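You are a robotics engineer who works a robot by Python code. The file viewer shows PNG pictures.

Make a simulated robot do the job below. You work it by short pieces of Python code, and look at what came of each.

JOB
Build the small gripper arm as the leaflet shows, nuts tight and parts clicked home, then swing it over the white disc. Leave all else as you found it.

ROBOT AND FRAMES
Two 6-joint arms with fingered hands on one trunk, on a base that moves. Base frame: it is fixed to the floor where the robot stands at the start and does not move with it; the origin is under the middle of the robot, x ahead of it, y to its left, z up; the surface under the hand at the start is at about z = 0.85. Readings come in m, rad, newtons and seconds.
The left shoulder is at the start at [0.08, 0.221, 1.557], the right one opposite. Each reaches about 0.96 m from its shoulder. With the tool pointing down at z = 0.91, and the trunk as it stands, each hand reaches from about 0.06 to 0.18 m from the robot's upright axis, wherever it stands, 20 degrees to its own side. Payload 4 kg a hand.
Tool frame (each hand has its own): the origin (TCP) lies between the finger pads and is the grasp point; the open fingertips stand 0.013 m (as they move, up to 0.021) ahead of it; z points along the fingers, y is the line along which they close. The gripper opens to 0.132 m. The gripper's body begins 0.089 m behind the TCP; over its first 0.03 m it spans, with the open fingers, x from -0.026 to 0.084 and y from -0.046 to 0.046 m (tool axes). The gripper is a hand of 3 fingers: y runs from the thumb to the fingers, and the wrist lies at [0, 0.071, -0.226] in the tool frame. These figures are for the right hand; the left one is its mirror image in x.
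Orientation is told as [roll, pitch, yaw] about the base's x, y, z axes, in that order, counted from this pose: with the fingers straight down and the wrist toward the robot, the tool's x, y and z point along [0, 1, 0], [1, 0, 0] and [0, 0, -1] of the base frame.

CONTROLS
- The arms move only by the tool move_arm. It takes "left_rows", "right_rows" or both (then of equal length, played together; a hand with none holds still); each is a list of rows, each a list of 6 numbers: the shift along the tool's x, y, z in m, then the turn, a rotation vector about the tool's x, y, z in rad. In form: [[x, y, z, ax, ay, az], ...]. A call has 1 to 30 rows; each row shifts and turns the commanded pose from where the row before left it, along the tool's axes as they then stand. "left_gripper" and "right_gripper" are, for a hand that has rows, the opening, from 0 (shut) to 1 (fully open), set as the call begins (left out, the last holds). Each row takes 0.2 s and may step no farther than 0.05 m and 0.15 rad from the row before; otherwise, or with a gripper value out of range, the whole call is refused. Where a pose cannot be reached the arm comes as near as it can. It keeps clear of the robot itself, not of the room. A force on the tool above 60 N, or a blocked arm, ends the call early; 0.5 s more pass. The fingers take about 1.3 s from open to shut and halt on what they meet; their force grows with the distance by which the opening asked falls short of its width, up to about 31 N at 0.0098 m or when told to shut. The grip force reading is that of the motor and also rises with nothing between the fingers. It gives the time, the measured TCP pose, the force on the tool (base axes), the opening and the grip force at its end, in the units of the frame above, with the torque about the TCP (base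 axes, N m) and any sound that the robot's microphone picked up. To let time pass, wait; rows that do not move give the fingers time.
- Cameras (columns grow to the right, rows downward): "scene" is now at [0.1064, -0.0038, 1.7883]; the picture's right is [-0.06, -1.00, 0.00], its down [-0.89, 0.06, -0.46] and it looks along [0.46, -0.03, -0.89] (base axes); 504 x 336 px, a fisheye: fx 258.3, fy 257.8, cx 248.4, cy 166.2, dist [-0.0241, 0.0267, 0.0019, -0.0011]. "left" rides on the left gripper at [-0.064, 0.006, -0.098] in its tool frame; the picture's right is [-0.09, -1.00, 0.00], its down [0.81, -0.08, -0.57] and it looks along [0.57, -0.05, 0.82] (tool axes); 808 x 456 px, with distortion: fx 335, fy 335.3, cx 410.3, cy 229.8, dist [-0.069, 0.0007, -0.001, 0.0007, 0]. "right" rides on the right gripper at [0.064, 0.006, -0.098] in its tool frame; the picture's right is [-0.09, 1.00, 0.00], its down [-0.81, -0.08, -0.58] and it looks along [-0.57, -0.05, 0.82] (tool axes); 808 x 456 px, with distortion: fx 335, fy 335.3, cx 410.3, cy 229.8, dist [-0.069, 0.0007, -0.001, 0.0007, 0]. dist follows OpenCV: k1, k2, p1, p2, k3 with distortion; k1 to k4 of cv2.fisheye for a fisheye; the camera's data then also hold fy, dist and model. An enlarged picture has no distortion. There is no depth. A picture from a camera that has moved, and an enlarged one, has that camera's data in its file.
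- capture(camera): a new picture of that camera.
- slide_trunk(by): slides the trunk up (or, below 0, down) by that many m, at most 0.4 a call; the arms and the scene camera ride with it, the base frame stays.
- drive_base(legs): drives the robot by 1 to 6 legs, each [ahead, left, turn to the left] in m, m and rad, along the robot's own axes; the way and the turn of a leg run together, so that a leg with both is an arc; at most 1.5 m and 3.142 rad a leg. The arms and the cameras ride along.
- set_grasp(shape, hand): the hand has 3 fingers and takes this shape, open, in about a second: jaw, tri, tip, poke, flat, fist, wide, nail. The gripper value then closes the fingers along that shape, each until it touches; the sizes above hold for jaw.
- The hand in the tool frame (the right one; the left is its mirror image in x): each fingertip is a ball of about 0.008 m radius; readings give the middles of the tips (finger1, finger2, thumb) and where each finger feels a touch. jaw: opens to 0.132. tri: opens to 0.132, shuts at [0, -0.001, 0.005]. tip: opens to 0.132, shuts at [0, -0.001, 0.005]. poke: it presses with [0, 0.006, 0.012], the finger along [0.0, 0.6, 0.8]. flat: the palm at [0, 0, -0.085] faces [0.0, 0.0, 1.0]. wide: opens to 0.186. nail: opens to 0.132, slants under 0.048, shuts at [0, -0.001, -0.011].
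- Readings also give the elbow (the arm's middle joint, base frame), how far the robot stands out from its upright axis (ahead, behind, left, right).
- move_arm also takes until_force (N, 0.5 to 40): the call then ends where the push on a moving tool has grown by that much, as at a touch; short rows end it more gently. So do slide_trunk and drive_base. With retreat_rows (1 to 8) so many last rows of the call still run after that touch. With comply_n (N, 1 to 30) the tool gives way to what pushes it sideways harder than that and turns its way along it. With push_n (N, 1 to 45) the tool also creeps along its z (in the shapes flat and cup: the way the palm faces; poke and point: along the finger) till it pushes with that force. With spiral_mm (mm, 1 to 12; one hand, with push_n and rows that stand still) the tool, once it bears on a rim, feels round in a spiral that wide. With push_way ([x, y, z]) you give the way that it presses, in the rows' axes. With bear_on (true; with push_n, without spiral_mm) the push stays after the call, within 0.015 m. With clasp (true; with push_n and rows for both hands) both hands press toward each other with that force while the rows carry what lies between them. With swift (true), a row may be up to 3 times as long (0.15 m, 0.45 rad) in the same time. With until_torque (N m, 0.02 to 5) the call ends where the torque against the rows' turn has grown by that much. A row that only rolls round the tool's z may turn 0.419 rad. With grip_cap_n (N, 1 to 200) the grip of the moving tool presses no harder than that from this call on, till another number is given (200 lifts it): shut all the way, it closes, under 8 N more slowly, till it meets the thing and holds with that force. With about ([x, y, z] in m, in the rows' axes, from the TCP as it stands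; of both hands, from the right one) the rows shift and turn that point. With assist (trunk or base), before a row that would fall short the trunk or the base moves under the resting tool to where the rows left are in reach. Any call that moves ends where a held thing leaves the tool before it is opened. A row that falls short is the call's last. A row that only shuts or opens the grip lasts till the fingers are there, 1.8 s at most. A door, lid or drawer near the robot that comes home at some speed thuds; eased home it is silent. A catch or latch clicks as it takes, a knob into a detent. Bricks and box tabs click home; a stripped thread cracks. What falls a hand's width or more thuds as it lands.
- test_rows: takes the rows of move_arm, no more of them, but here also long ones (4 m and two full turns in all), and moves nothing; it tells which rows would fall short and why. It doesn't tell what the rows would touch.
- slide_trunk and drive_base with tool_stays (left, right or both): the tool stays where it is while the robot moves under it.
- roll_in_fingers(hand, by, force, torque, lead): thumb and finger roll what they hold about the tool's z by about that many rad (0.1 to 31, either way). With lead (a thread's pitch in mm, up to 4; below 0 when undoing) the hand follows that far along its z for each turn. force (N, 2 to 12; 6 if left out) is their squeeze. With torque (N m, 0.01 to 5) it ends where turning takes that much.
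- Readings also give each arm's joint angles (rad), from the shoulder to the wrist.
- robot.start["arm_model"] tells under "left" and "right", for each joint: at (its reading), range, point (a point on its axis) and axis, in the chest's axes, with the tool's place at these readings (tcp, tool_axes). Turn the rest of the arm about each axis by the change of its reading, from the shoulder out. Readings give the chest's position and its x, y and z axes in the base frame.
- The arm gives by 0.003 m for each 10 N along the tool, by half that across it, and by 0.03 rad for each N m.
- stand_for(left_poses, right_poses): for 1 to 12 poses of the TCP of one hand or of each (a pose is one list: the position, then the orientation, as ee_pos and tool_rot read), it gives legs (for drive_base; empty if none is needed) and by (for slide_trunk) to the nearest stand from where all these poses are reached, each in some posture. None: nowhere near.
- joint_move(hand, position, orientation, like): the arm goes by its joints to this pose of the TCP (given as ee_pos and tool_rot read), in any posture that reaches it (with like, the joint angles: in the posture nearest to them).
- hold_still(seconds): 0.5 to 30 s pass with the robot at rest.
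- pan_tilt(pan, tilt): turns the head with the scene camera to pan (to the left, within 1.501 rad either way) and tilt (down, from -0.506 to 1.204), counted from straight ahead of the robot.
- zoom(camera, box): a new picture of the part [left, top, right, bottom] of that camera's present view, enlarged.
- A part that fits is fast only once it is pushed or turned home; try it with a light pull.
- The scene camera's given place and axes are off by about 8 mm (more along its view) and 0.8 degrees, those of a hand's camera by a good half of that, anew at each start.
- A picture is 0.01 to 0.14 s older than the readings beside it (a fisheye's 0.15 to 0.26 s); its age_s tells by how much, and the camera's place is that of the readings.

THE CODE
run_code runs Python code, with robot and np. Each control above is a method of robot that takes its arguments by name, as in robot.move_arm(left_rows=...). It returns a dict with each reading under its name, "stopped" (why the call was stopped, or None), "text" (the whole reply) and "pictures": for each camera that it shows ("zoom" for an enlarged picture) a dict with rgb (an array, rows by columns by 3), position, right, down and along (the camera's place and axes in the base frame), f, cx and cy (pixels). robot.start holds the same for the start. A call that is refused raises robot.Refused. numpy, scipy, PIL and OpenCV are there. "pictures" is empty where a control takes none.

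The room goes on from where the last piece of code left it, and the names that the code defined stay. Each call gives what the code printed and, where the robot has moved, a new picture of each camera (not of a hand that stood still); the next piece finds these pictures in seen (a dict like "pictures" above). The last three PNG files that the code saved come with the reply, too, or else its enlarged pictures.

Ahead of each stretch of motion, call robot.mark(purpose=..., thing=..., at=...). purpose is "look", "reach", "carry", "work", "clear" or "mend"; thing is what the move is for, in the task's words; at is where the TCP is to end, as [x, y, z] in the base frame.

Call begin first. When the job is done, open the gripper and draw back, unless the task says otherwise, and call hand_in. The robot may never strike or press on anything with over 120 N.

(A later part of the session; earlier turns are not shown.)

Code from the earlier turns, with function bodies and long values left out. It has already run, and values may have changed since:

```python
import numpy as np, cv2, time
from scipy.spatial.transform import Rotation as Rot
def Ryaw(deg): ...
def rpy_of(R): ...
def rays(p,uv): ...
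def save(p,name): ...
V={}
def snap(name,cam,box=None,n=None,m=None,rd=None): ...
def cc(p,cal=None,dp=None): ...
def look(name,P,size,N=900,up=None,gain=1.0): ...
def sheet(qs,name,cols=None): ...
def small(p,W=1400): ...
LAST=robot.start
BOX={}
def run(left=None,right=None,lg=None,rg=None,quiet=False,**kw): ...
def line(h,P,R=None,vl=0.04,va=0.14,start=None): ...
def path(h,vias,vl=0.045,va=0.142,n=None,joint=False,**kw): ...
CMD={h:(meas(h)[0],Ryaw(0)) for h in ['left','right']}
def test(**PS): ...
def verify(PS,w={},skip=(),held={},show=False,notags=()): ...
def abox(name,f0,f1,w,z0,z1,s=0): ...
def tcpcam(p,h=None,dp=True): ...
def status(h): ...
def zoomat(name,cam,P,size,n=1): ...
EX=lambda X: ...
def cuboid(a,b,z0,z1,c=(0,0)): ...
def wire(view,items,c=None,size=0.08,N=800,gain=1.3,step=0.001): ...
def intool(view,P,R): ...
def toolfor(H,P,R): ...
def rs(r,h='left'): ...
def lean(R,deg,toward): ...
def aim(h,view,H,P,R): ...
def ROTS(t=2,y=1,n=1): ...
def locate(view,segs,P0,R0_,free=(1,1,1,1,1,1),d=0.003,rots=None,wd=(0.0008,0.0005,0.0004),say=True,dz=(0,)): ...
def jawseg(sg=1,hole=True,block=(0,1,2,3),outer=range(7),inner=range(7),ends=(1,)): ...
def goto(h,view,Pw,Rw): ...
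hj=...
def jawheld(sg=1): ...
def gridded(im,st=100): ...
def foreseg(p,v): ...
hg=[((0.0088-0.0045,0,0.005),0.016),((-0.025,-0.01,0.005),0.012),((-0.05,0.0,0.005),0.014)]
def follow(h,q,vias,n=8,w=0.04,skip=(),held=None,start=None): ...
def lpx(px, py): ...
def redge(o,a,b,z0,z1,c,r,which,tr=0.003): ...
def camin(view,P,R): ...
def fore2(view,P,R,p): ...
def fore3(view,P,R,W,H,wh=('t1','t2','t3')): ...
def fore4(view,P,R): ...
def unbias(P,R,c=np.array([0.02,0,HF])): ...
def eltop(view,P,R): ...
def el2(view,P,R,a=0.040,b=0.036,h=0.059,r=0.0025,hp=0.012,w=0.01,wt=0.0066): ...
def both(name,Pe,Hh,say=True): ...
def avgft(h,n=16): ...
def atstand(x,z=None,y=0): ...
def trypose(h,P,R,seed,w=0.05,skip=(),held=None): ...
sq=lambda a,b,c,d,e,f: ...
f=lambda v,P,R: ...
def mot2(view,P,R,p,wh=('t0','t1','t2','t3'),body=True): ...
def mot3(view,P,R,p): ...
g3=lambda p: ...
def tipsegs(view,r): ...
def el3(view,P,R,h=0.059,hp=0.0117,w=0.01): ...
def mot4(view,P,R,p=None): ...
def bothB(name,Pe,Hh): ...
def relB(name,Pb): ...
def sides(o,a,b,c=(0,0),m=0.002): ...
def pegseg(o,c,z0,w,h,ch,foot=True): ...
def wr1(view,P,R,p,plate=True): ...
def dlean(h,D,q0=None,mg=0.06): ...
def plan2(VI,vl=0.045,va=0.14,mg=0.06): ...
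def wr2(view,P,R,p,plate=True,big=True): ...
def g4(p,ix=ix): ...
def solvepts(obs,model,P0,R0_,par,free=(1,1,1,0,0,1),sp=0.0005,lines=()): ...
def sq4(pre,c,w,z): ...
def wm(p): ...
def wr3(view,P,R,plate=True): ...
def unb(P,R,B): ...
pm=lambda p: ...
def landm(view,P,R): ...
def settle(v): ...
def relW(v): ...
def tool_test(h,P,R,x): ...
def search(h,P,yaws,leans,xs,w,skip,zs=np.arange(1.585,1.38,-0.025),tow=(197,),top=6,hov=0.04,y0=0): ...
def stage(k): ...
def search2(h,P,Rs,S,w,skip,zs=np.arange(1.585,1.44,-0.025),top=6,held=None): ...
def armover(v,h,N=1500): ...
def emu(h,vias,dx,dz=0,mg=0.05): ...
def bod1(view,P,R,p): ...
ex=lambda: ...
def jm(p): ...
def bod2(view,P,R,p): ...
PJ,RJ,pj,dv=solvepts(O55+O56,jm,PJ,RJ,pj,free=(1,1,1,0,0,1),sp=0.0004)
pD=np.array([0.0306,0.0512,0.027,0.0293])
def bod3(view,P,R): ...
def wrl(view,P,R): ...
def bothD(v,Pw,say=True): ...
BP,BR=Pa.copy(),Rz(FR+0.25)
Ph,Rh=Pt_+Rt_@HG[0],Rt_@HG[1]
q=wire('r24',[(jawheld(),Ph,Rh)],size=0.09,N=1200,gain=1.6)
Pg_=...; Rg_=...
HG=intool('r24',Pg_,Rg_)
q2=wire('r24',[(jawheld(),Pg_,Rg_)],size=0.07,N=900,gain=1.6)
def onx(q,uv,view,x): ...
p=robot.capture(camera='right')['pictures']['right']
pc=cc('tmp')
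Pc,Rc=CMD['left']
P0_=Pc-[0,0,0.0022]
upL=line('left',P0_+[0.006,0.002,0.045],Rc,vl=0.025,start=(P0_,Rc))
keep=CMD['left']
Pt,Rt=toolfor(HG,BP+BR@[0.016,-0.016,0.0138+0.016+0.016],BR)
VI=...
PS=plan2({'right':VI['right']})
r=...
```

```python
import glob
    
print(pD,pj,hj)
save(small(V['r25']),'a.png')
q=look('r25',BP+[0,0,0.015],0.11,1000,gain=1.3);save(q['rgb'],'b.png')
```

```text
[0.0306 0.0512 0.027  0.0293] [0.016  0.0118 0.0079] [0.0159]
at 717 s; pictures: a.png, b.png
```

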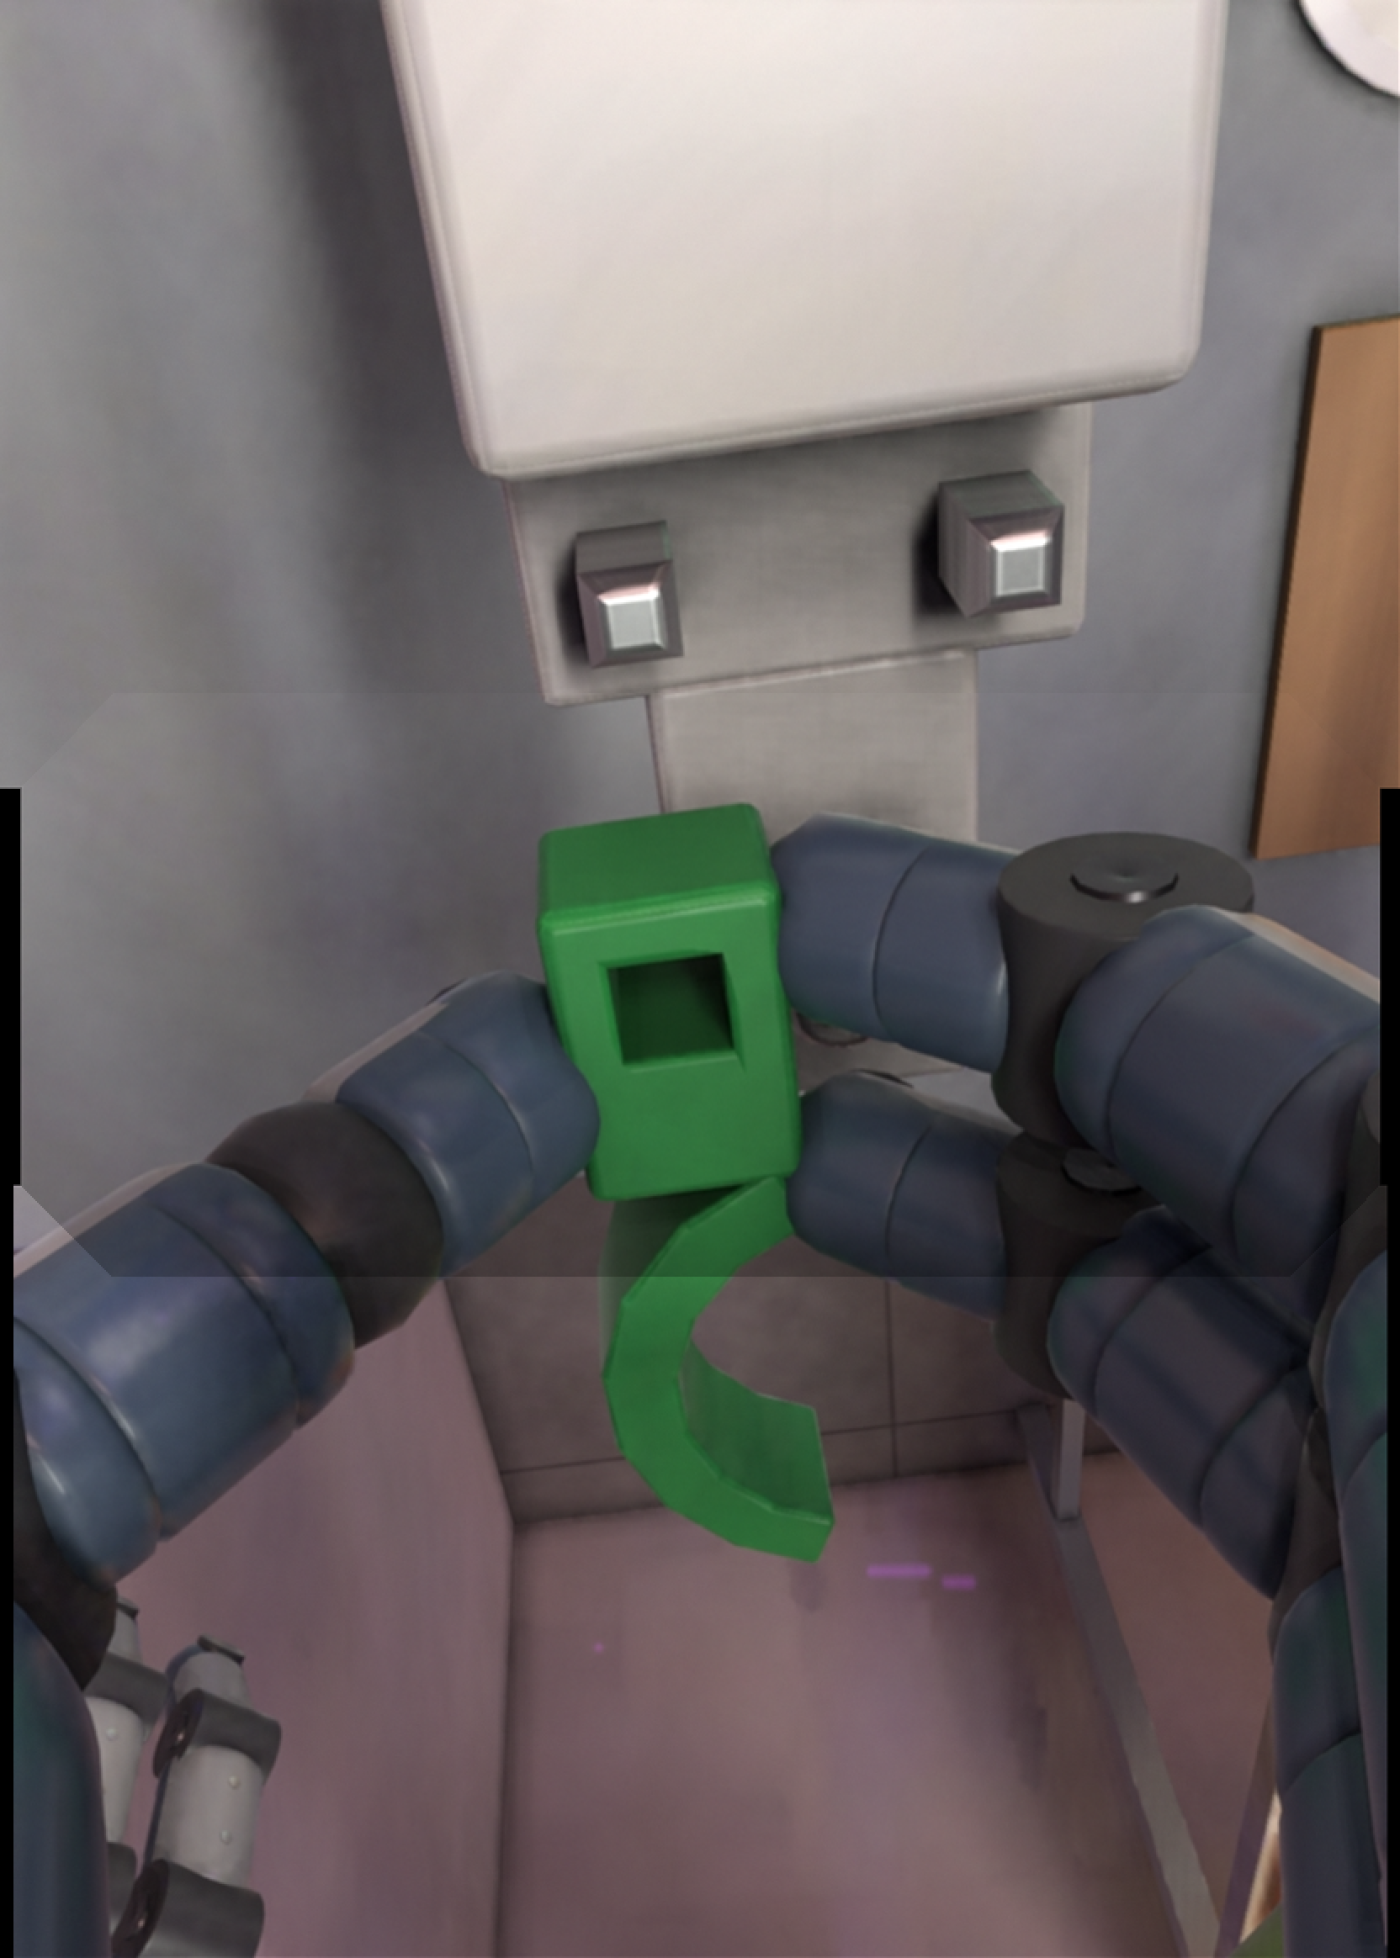

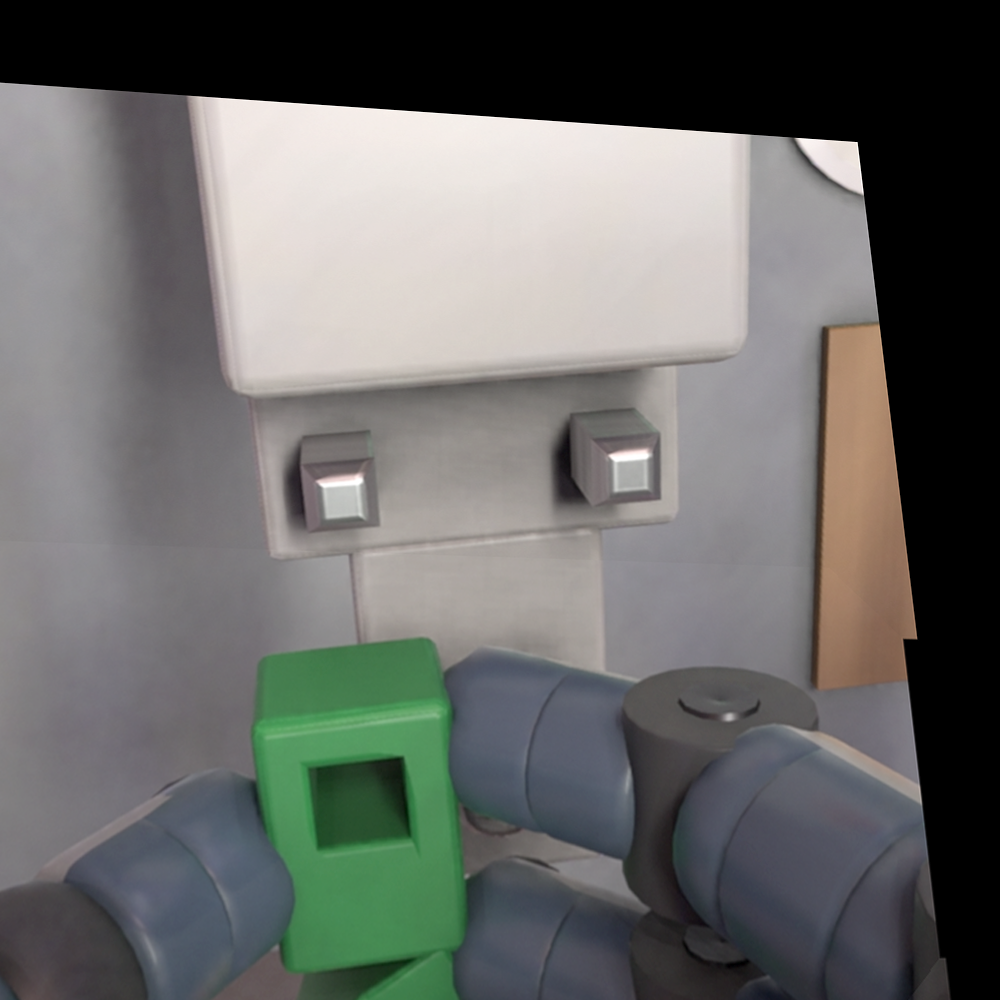

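```python
qa=look('r25',BP+BR@[0,-0.016,0.007],0.024,800,gain=1.3);qb=look('r25',BP+BR@[0,0.016,0.007],0.024,800,gain=1.3)
sheet([gridded(qa['rgb']),gridded(qb['rgb'])],'a.png')
Pt,Rt=tcpcam('r25');Ph,Rh=Pt+Rt@HG[0],Rt@HG[1]
Pg,Rg=locate('r25',jawheld(),Ph,Rh,d=0.0006)
print(intool('r25',Pg,Rg)[0],Rot.from_matrix(BR.T@Rg).as_rotvec(degrees=True))
save(wire('r25',[(jawheld(),Pg,Rg,(255,255,0))],size=0.09,N=1000,gain=1.5,step=0.0007),'b.png')
Pa,Ra=locate('r25',bod3('r25',BP,BR),BP,BR,free=(1,1,1,0,0,1),d=0.003)
print(BR.T@(Pa-BP)*1000)
save(wire('r25',[(bod3('r25',Pa,Ra),Pa,Ra,(255,255,0))],c=BP+[0,0,0.01],size=0.08,N=1100,gain=1.2,step=0.0007),'c.png')
```

```text
fit [0.5191 0.2123 1.1895] rpy [ -0.54  -0.24 107.42] par [] rms mm 0.04
[ 0.0083 -0.0013 -0.0022] [-0.5421 -0.2423  0.069 ]
fit [0.508  0.1926 1.1453] rpy [  0.     0.   107.39] par [] rms mm 0.05
[ 1.9509 -1.3357  0.6669]
at 717 s; pictures: a.png, b.png, c.png
```

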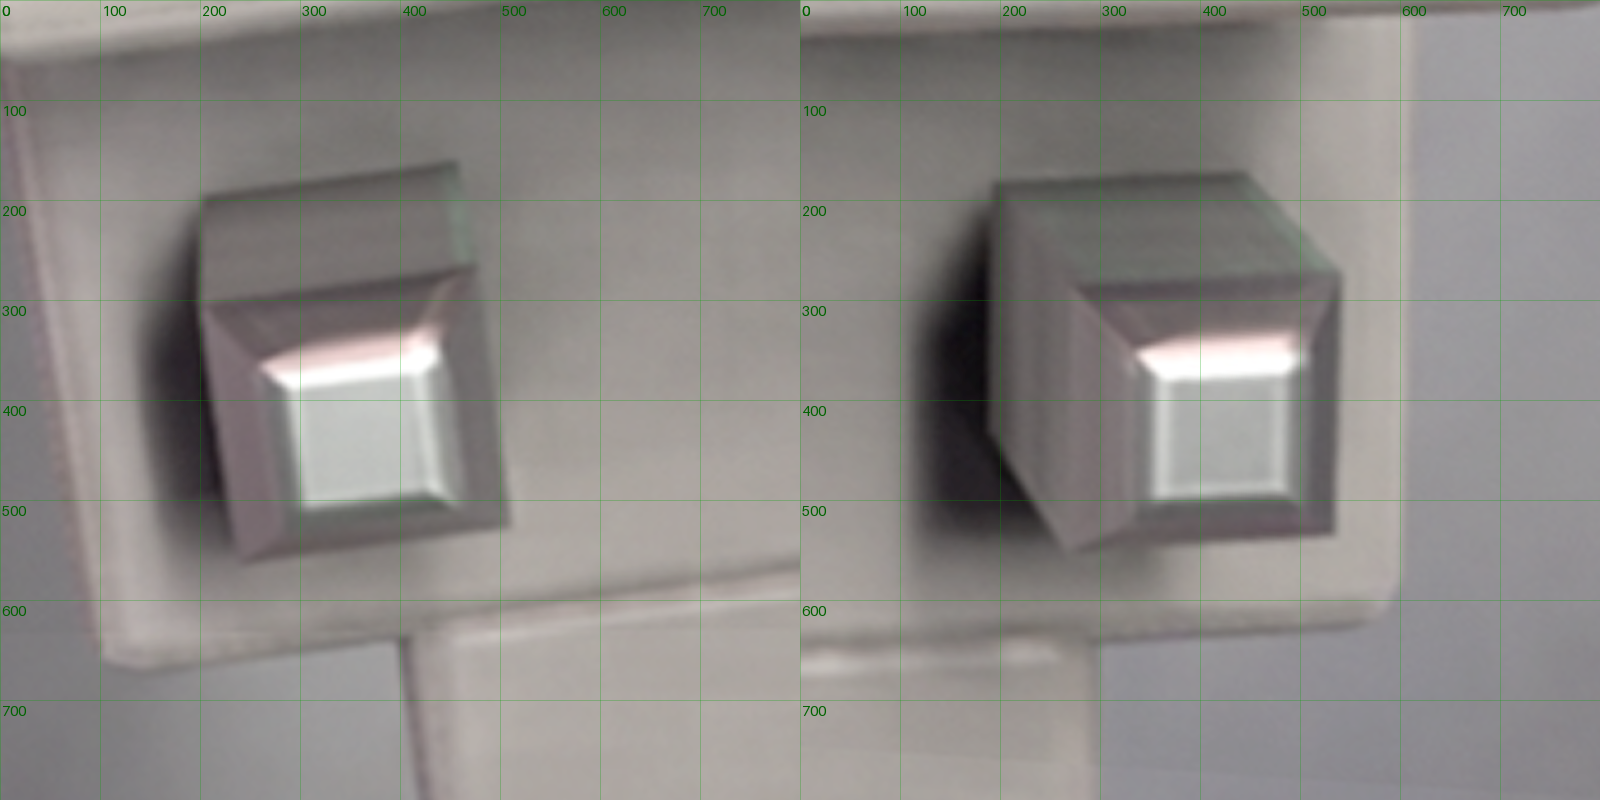

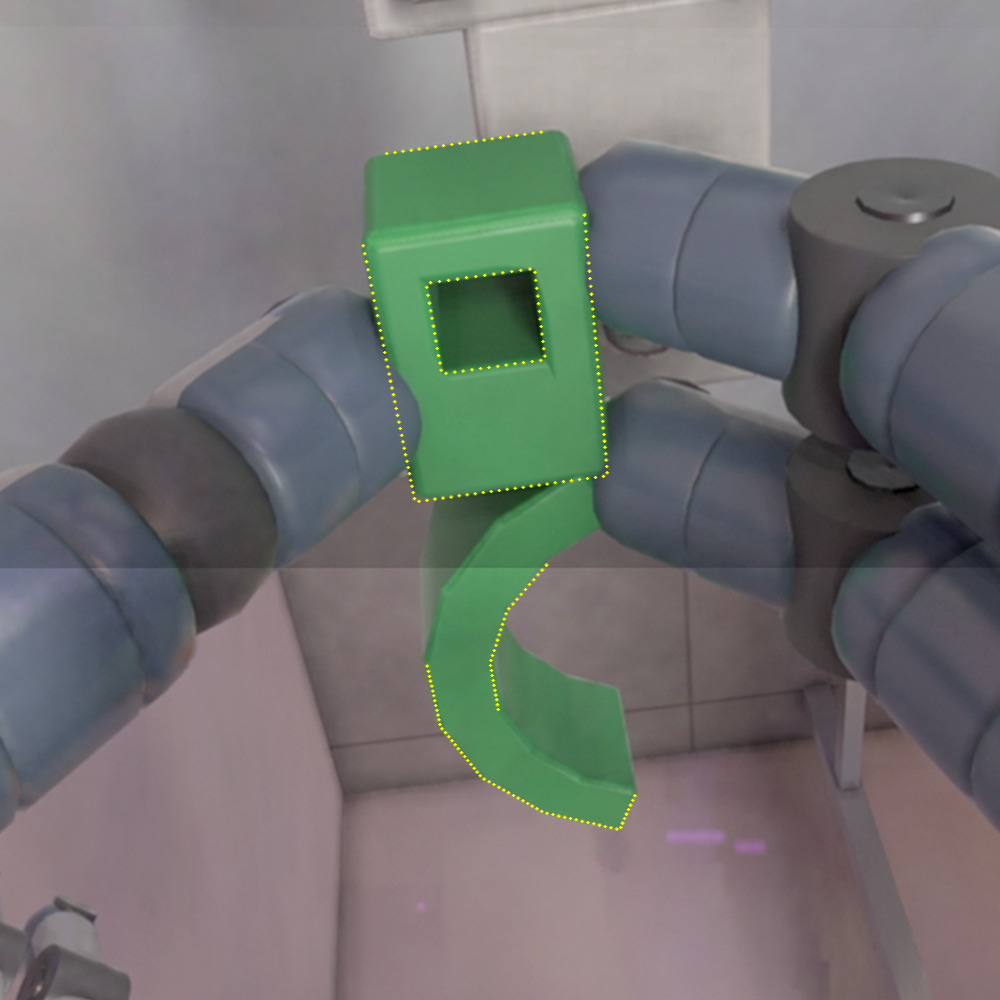

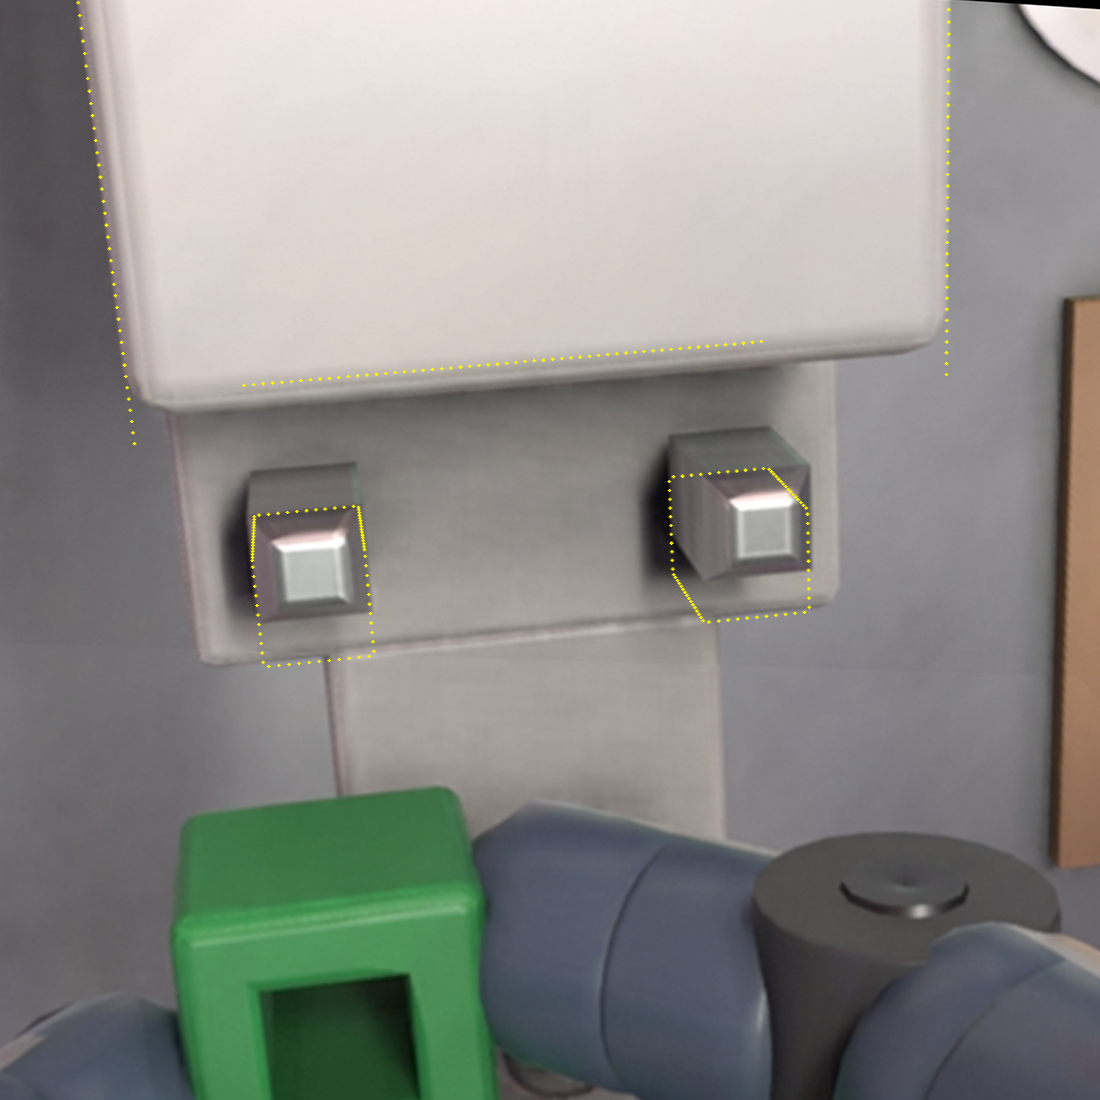

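```python
obsP=[(qa,'RfBR',(201,197)),(qa,'RfBL',(457,160)),(qa,'RsBR',(200,305)),(qa,'RsBL',(478,265)),(qa,'RsFL',(511,524)),(qa,'RsFR',(238,565)),
(qb,'LfBR',(193,184)),(qb,'LfBL',(444,172)),(qb,'LfFR',(189,428)),(qb,'LsBR',(275,285)),(qb,'LsBL',(541,271)),(qb,'LsFL',(534,533)),(qb,'LsFR',(267,552))]
obsP=[(q,n,np.array(u,float)) for q,n,u in obsP]
P1,R1,p1,dv=solvepts(obsP,lambda p:jm([0.016,p[0],p[1]]),BP,BR,[0.0118,0.0079],sp=1e-6)
print(BR.T@(P1-BP)*1000)
P2,R2,p2,dv=solvepts(obsP,lambda p:jm([0.016,0.0118,p[1]]),BP,BR,[0.0118,0.0079],free=(1,1,1,1,1,1),sp=1e-6)
print(BR.T@(P2-BP)*1000,Rot.from_matrix(BR.T@R2).as_rotvec(degrees=True))
print('hole bottom minus peg top',R1.T@(Pg+Rg@[0,0,-0.016]-(P1+R1@[0,-0.016,0.0138]))*1000)
print(camin('r25',P1,R1))
status('right')
print(LAST['right_fingertips at'] if 'right_fingertips at' in LAST else [k for k in LAST])
```

```text
pose [0.5089 0.1893 1.1456] [  0.     0.   107.25] par [11.91  7.94] sd [0.03 0.04 0.15 1.1  0.11 0.03] views {'r25': array([ 0.,  0., -0.])} res px 5.5
[-1.5026 -1.2481  0.9853]
pose [0.509  0.1893 1.1458] [ -0.24   0.08 107.18] par [11.8   7.93] sd [0.04 0.04 0.14 3.1  3.07 1.47 5.   0.03] views {'r25': array([-0.,  0., -0.])} res px 4.6
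[-1.5391 -1.2812  1.1379] [-0.2424  0.0811 -0.172 ]
hole bottom minus peg top [18.9783 -0.706  14.05  ]
[-0.0405 -0.0142  0.1399]
right cam tcp [0.5155 0.22   1.1883] [  -2.82   -2.94 -164.19] | read [0.5156 0.22   1.1872] [  -2.86   -3.09 -164.38] | cmd [0.5143 0.2184 1.1884] [  -2.85   -2.92 -164.28] | cam-cmd [ 1.2  1.7 -0.1] read-cmd [ 1.3  1.6 -1.2]
['stopped', 'text', 'clock', 'left_ee_pos', 'left_tool_rot', 'left_ft_force', 'left_moment', 'left_width', 'left_finger_force', 'left_shape', 'left_fingertips', 'left_joint angles', 'left_elbow', 'right_ee_pos', 'right_tool_rot', 'right_ft_force', 'right_moment', 'right_width', 'right_finger_force', 'right_shape', 'right_fingertips', 'right_touch', 'right_joint angles', 'right_elbow', "right joints allow a turn about the tool's z of", 'trunk travel left (down, up)', 'robot x, y, heading', 'stands out', 'chest position', 'chest axes', 'head pan, tilt', 'pictures']
at 717 s; pictures: none, as the robot has not moved
```

```python
HG=intool('r25',Pg,Rg);BPr,BRr=P1,R1
Pc,Rc=aim('right','r25',HG,BPr+BRr@[0,-0.016,0.0138+0.003+0.016],BRr)
print(Pc-CMD['right'][0],np.degrees(rpy_of(Rc)))
P0=CMD['right'][0];mid=P0+(Pc-P0)*[0.75,0.75,0.4]
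ps=path('right',[(mid,Rc),(Pc,Rc)],vl=0.008)
print(len(ps));test(right=ps)
r=run(right=ps+[ps[-1]]*2,until_force=4)
zoomat('r26','right',BPr+BRr@[0,-0.008,0.025],0.10,n=2);settle('r26')
save(small(V['r26']),'a.png')
```

```text
[ 0.0051 -0.0182 -0.0111] [  -2.5872   -3.4533 -164.4633]
5
every row is in reach

t=718.8 stopped: None {'left_mean force': [0.03, 0.06, -0.22], 'right_mean force': [-0.31, -0.25, -0.24], 'right_touch': [[0.0111, 0.0084, 0.0042], [-0.0112, 0.0074, 0.0039], [-0.0001, -0.0097, 0.0034]], "right joints allow a turn about the tool's z of": [0.698, -0.524]}
  right [0.5199 0.2022 1.1765] [  -2.52   -3.78 -164.32] err mm [ 0.6  2.  -0.8] F [-0.4, 0.3, 0.0] M [0.0, 0.0, 0.0] w 0.0156 grip 31.2 q [-0.98  0.41  1.82 -0.37 -1.68 -2.57] chest z 1.5603
at 719 s; pictures: scene, right, a.png
```

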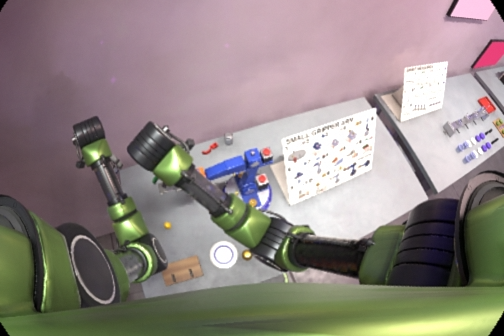

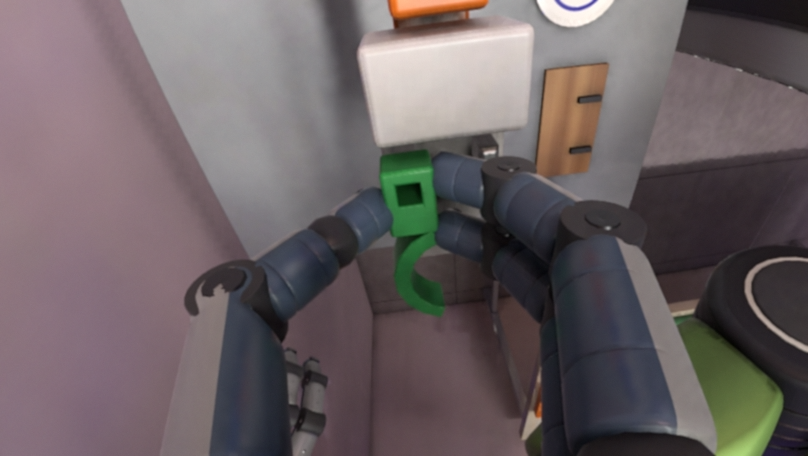

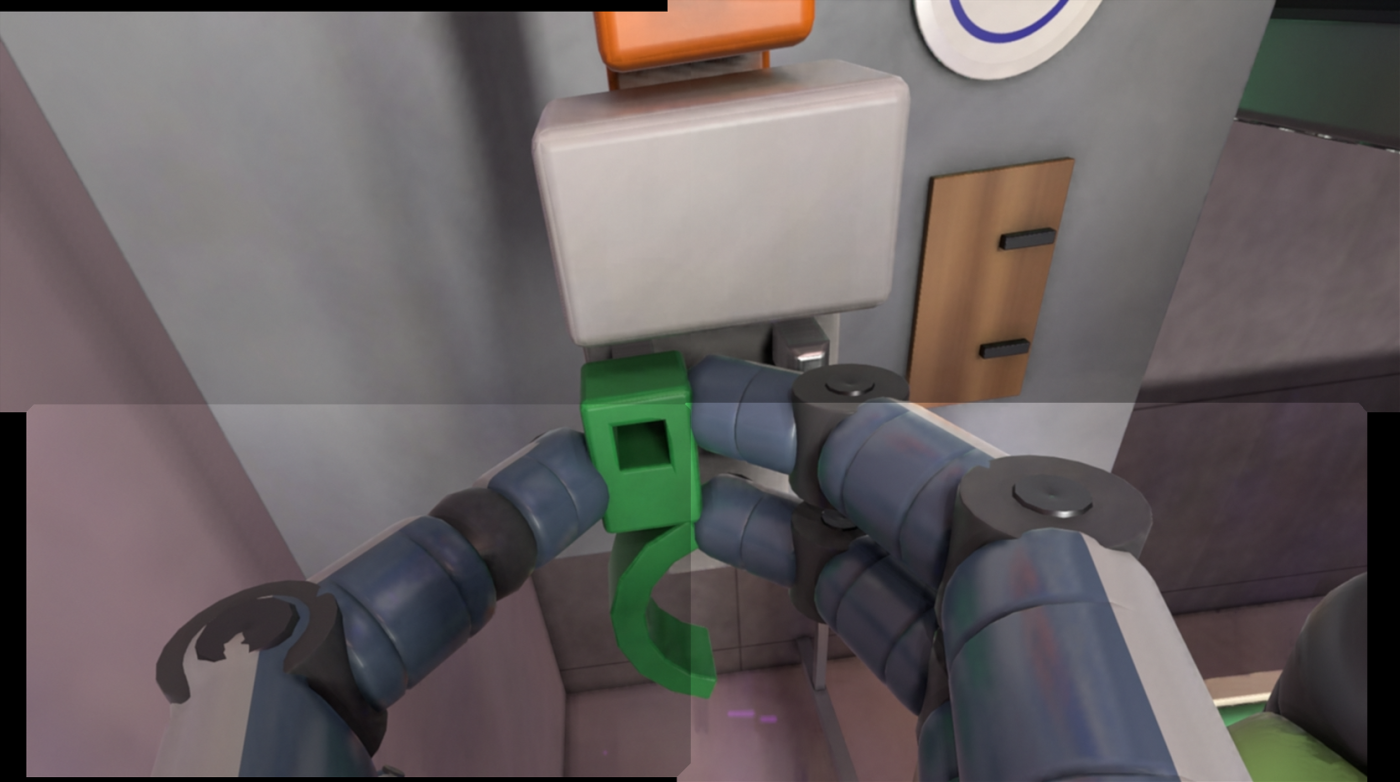

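```python
zoomat('r26b','right',BPr+BRr@[0,0,0.018],0.04,n=1);settle('r26b')
Pt,Rt=tcpcam('r26b');Ph,Rh=Pt+Rt@HG[0],Rt@HG[1]
pegs=[]
for sg in(1,-1):pegs+=cuboid(0.0079,0.0079,0,0.0118,(0,sg*0.016))
q=wire('r26b',[(pegs,BPr,BRr,(255,255,0)),(jawheld(),Ph,Rh,(255,0,255))],c=BPr+BRr@[0,0,0.012],size=0.06,N=1200,gain=1.6,step=0.0007)
save(q['rgb'],'a.png');save(gridded(q['raw']),'b.png')
print('hole bottom minus peg top',BRr.T@(Ph+Rh@[0,0,-0.016]-(BPr+BRr@[0,-0.016,0.0138]))*1000,Rot.from_matrix(BRr.T@Rh).as_rotvec(degrees=True))
```

```text
hole bottom minus peg top [ 0.7418 -0.0704  3.1847] [0.2354 0.0543 0.1505]
at 719 s; pictures: a.png, b.png
```

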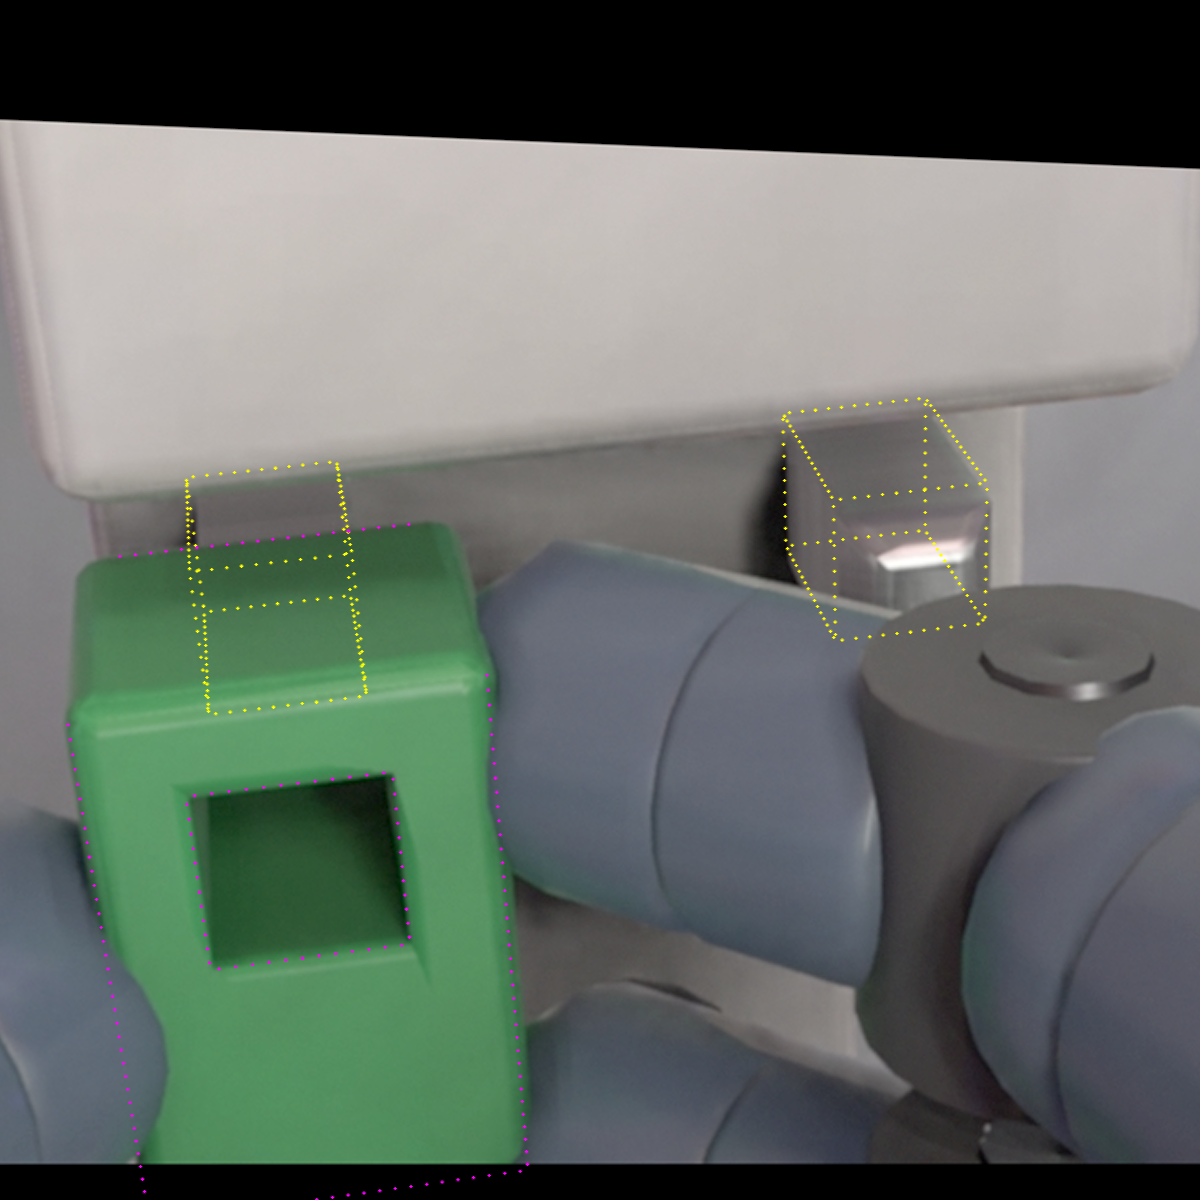

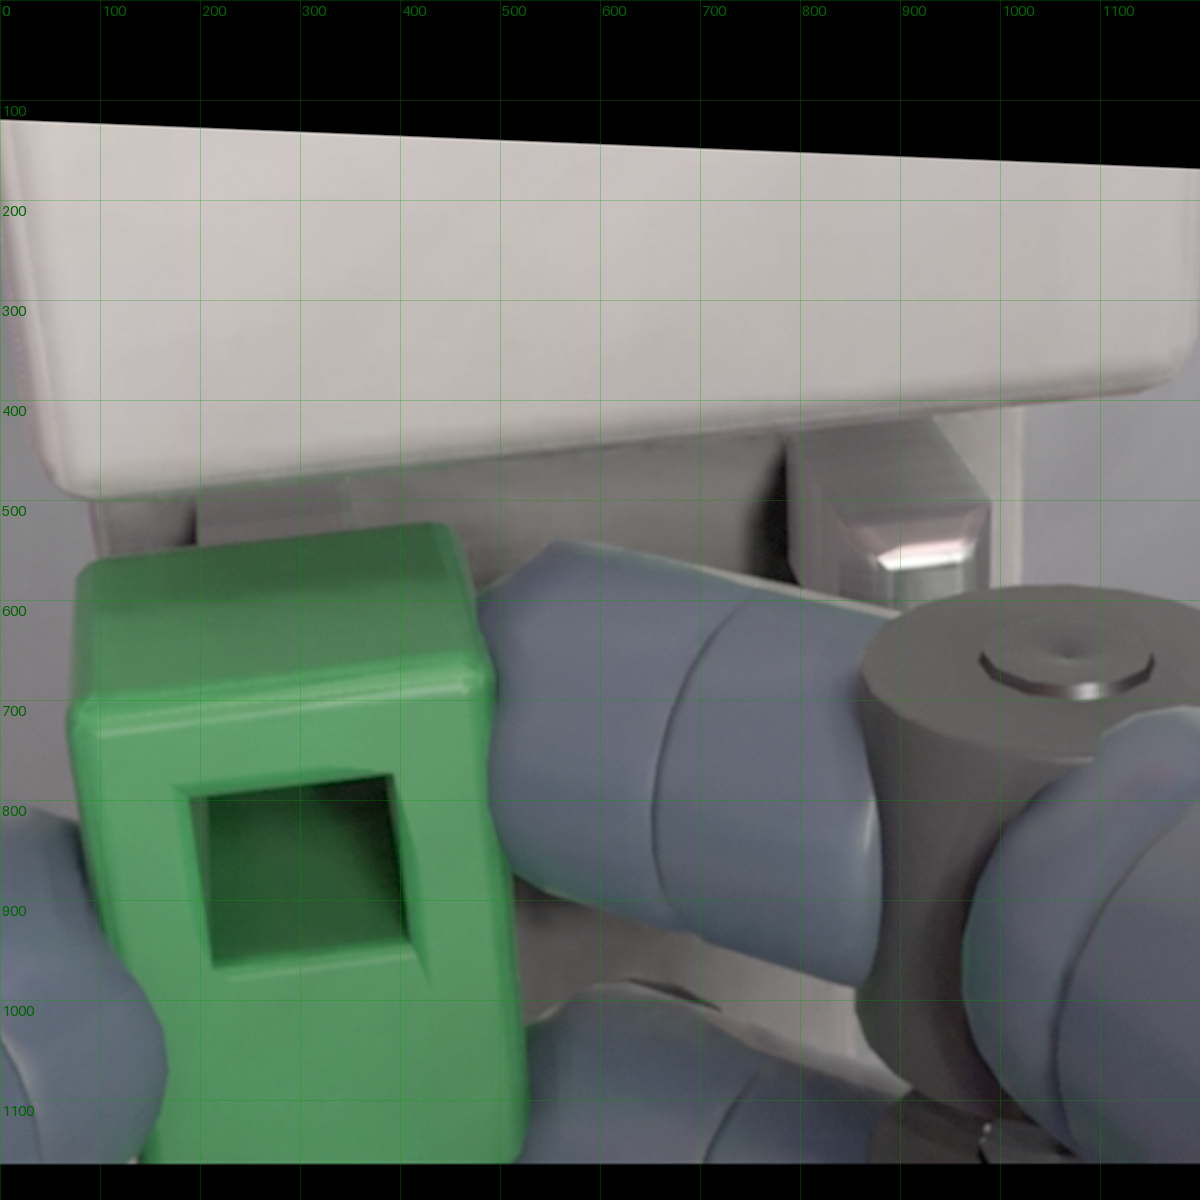

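```python
robot.mark(purpose='work',thing='press the green jaw onto its peg',at=[0.52,0.202,1.16])
P0,R0c=CMD['right'];Pn=P0+BRr@[0,0.0003,0]
ps=[(Pn-[0,0,0.0012*(i+1)],R0c) for i in range(16)]
r=run(right=ps,until_force=3);rs(r,'right')
zoomat('r27','right',BPr+BRr@[0,0,0.012],0.05,n=1);settle('r27')
Pt,Rt=tcpcam('r27');Ph,Rh=Pt+Rt@HG[0],Rt@HG[1]
print('hole bottom minus foot',BRr.T@(Ph+Rh@[0,0,-0.016]-(BPr+BRr@[0,-0.016,0]))*1000,Rot.from_matrix(BRr.T@Rh).as_rotvec(degrees=True))
save(small(V['r27']),'a.png')
```

```text
t=721.0 stopped: stopped in row 9 (right hand): the force on the tool changed by as much as was asked; the commanded pose now lies on the row's line, as far along as the tool got {'right_touch': [[0.0106, 0.0082, 0.0041], [-0.0113, 0.0086, 0.0039], [0.0001, -0.0096, 0.0032]], "right joints allow a turn about the tool's z of": [0.698, -0.524], 'stopped in row 9 (right hand)': "the force on the tool changed by as much as was asked; the commanded pose now lies on the row's line, as far along as the tool got"}
  right [0.5194 0.2007 1.1722] [  -2.52   -3.78 -164.32] err mm [ 0.3  0.6 14.1] F [-0.1, 0.6, 2.1] M [0.02, 0.0, 0.01] w 0.0156 grip 31.1 q [-0.98  0.4   1.82 -0.37 -1.67 -2.56] chest z 1.5603
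t 721.0 z [0.5194, 0.2007, 1.1722] F [-0.1, 0.6, 2.1] mean None M [0.02, 0.0, 0.01] heard None stopped in row 9 (right hand): the force on the tool changed
hole bottom minus foot [-0.5822  0.5404 11.9309] [0.2155 0.0641 0.0692]
at 721 s; pictures: scene, right, a.png
```

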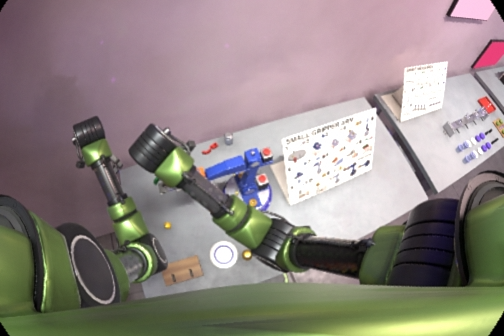

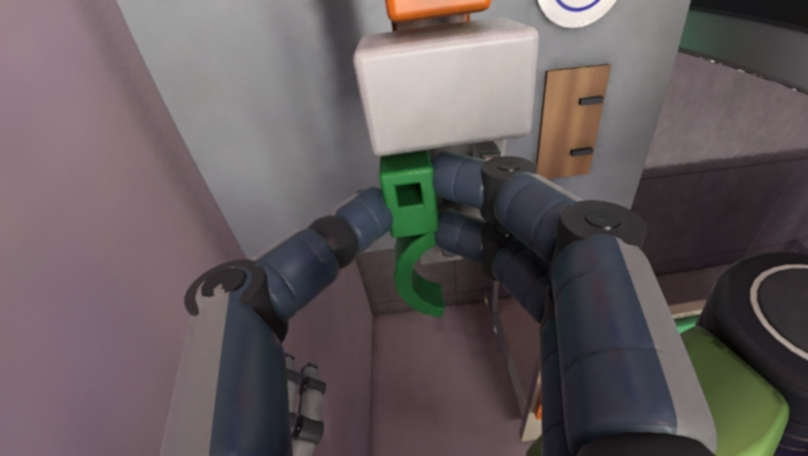

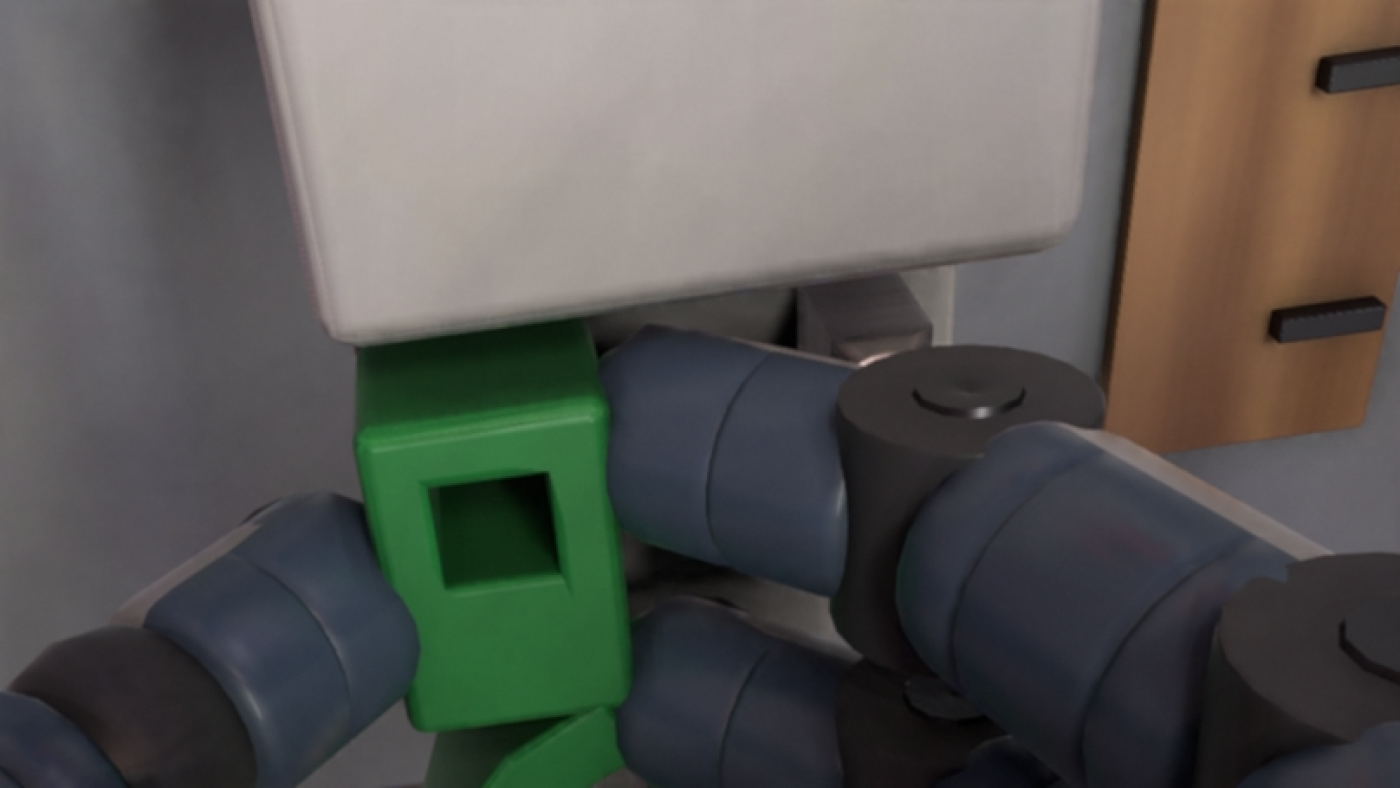

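```python
def blk(view,P,R,xf=[0.0]):
    a,b,H,xj=pD;o=camin(view,P,R);return redge(o,a,b,-0.007,H,(-xj+xf[0],0),0.002,['t0','t1','t3'])
# calibrate the block's edges against the pegs in r25
Pa,Ra=locate('r25',blk('r25',BPr,BRr),BPr,BRr,free=(1,1,1,0,0,0),d=0.0012);off=BRr.T@(Pa-BPr);print('block offset',off*1000)
for v in('r26','r27'):
    Pb,Rb=locate(v,blk(v,Pa,BRr),Pa,BRr,free=(1,1,1,0,0,0),d=0.0012);Pb=Pb-BRr@off
    Pt,Rt=tcpcam(v);Ph,Rh=Pt+Rt@HG[0],Rt@HG[1]
    print(v,'body shift',BRr.T@(Pb-BPr)*1000,'hole bottom minus foot',BRr.T@(Ph+Rh@[0,0,-0.016]-(Pb+BRr@[0,-0.016,0]))*1000)
q=wire('r27',[(pegs,Pb,BRr,(255,255,0)),(blk('r27',Pb,BRr),Pb+BRr@off,BRr,(0,255,255)),(jawheld(),Ph,Rh,(255,0,255))],c=BPr+BRr@[0,0,0.012],size=0.07,N=1200,gain=1.6,step=0.0007)
save(q['rgb'],'a.png')
```

```text
fit [0.5093 0.1886 1.1454] rpy [  0.     0.   107.25] par [] rms mm 0.02
block offset [-0.8391 -0.1694 -0.2387]
fit [0.5086 0.1897 1.1443] rpy [  0.     0.   107.25] par [] rms mm 0.03
r26 body shift [ 1.325   0.3785 -1.1057] hole bottom minus foot [-0.5832 -0.4489 18.0904]
fit [0.5083 0.1894 1.1435] rpy [  0.     0.   107.25] par [] rms mm 0.02
r27 body shift [ 1.0886  0.716  -1.8353] hole bottom minus foot [-1.6708 -0.1755 13.7663]
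at 721 s; pictures: a.png
```

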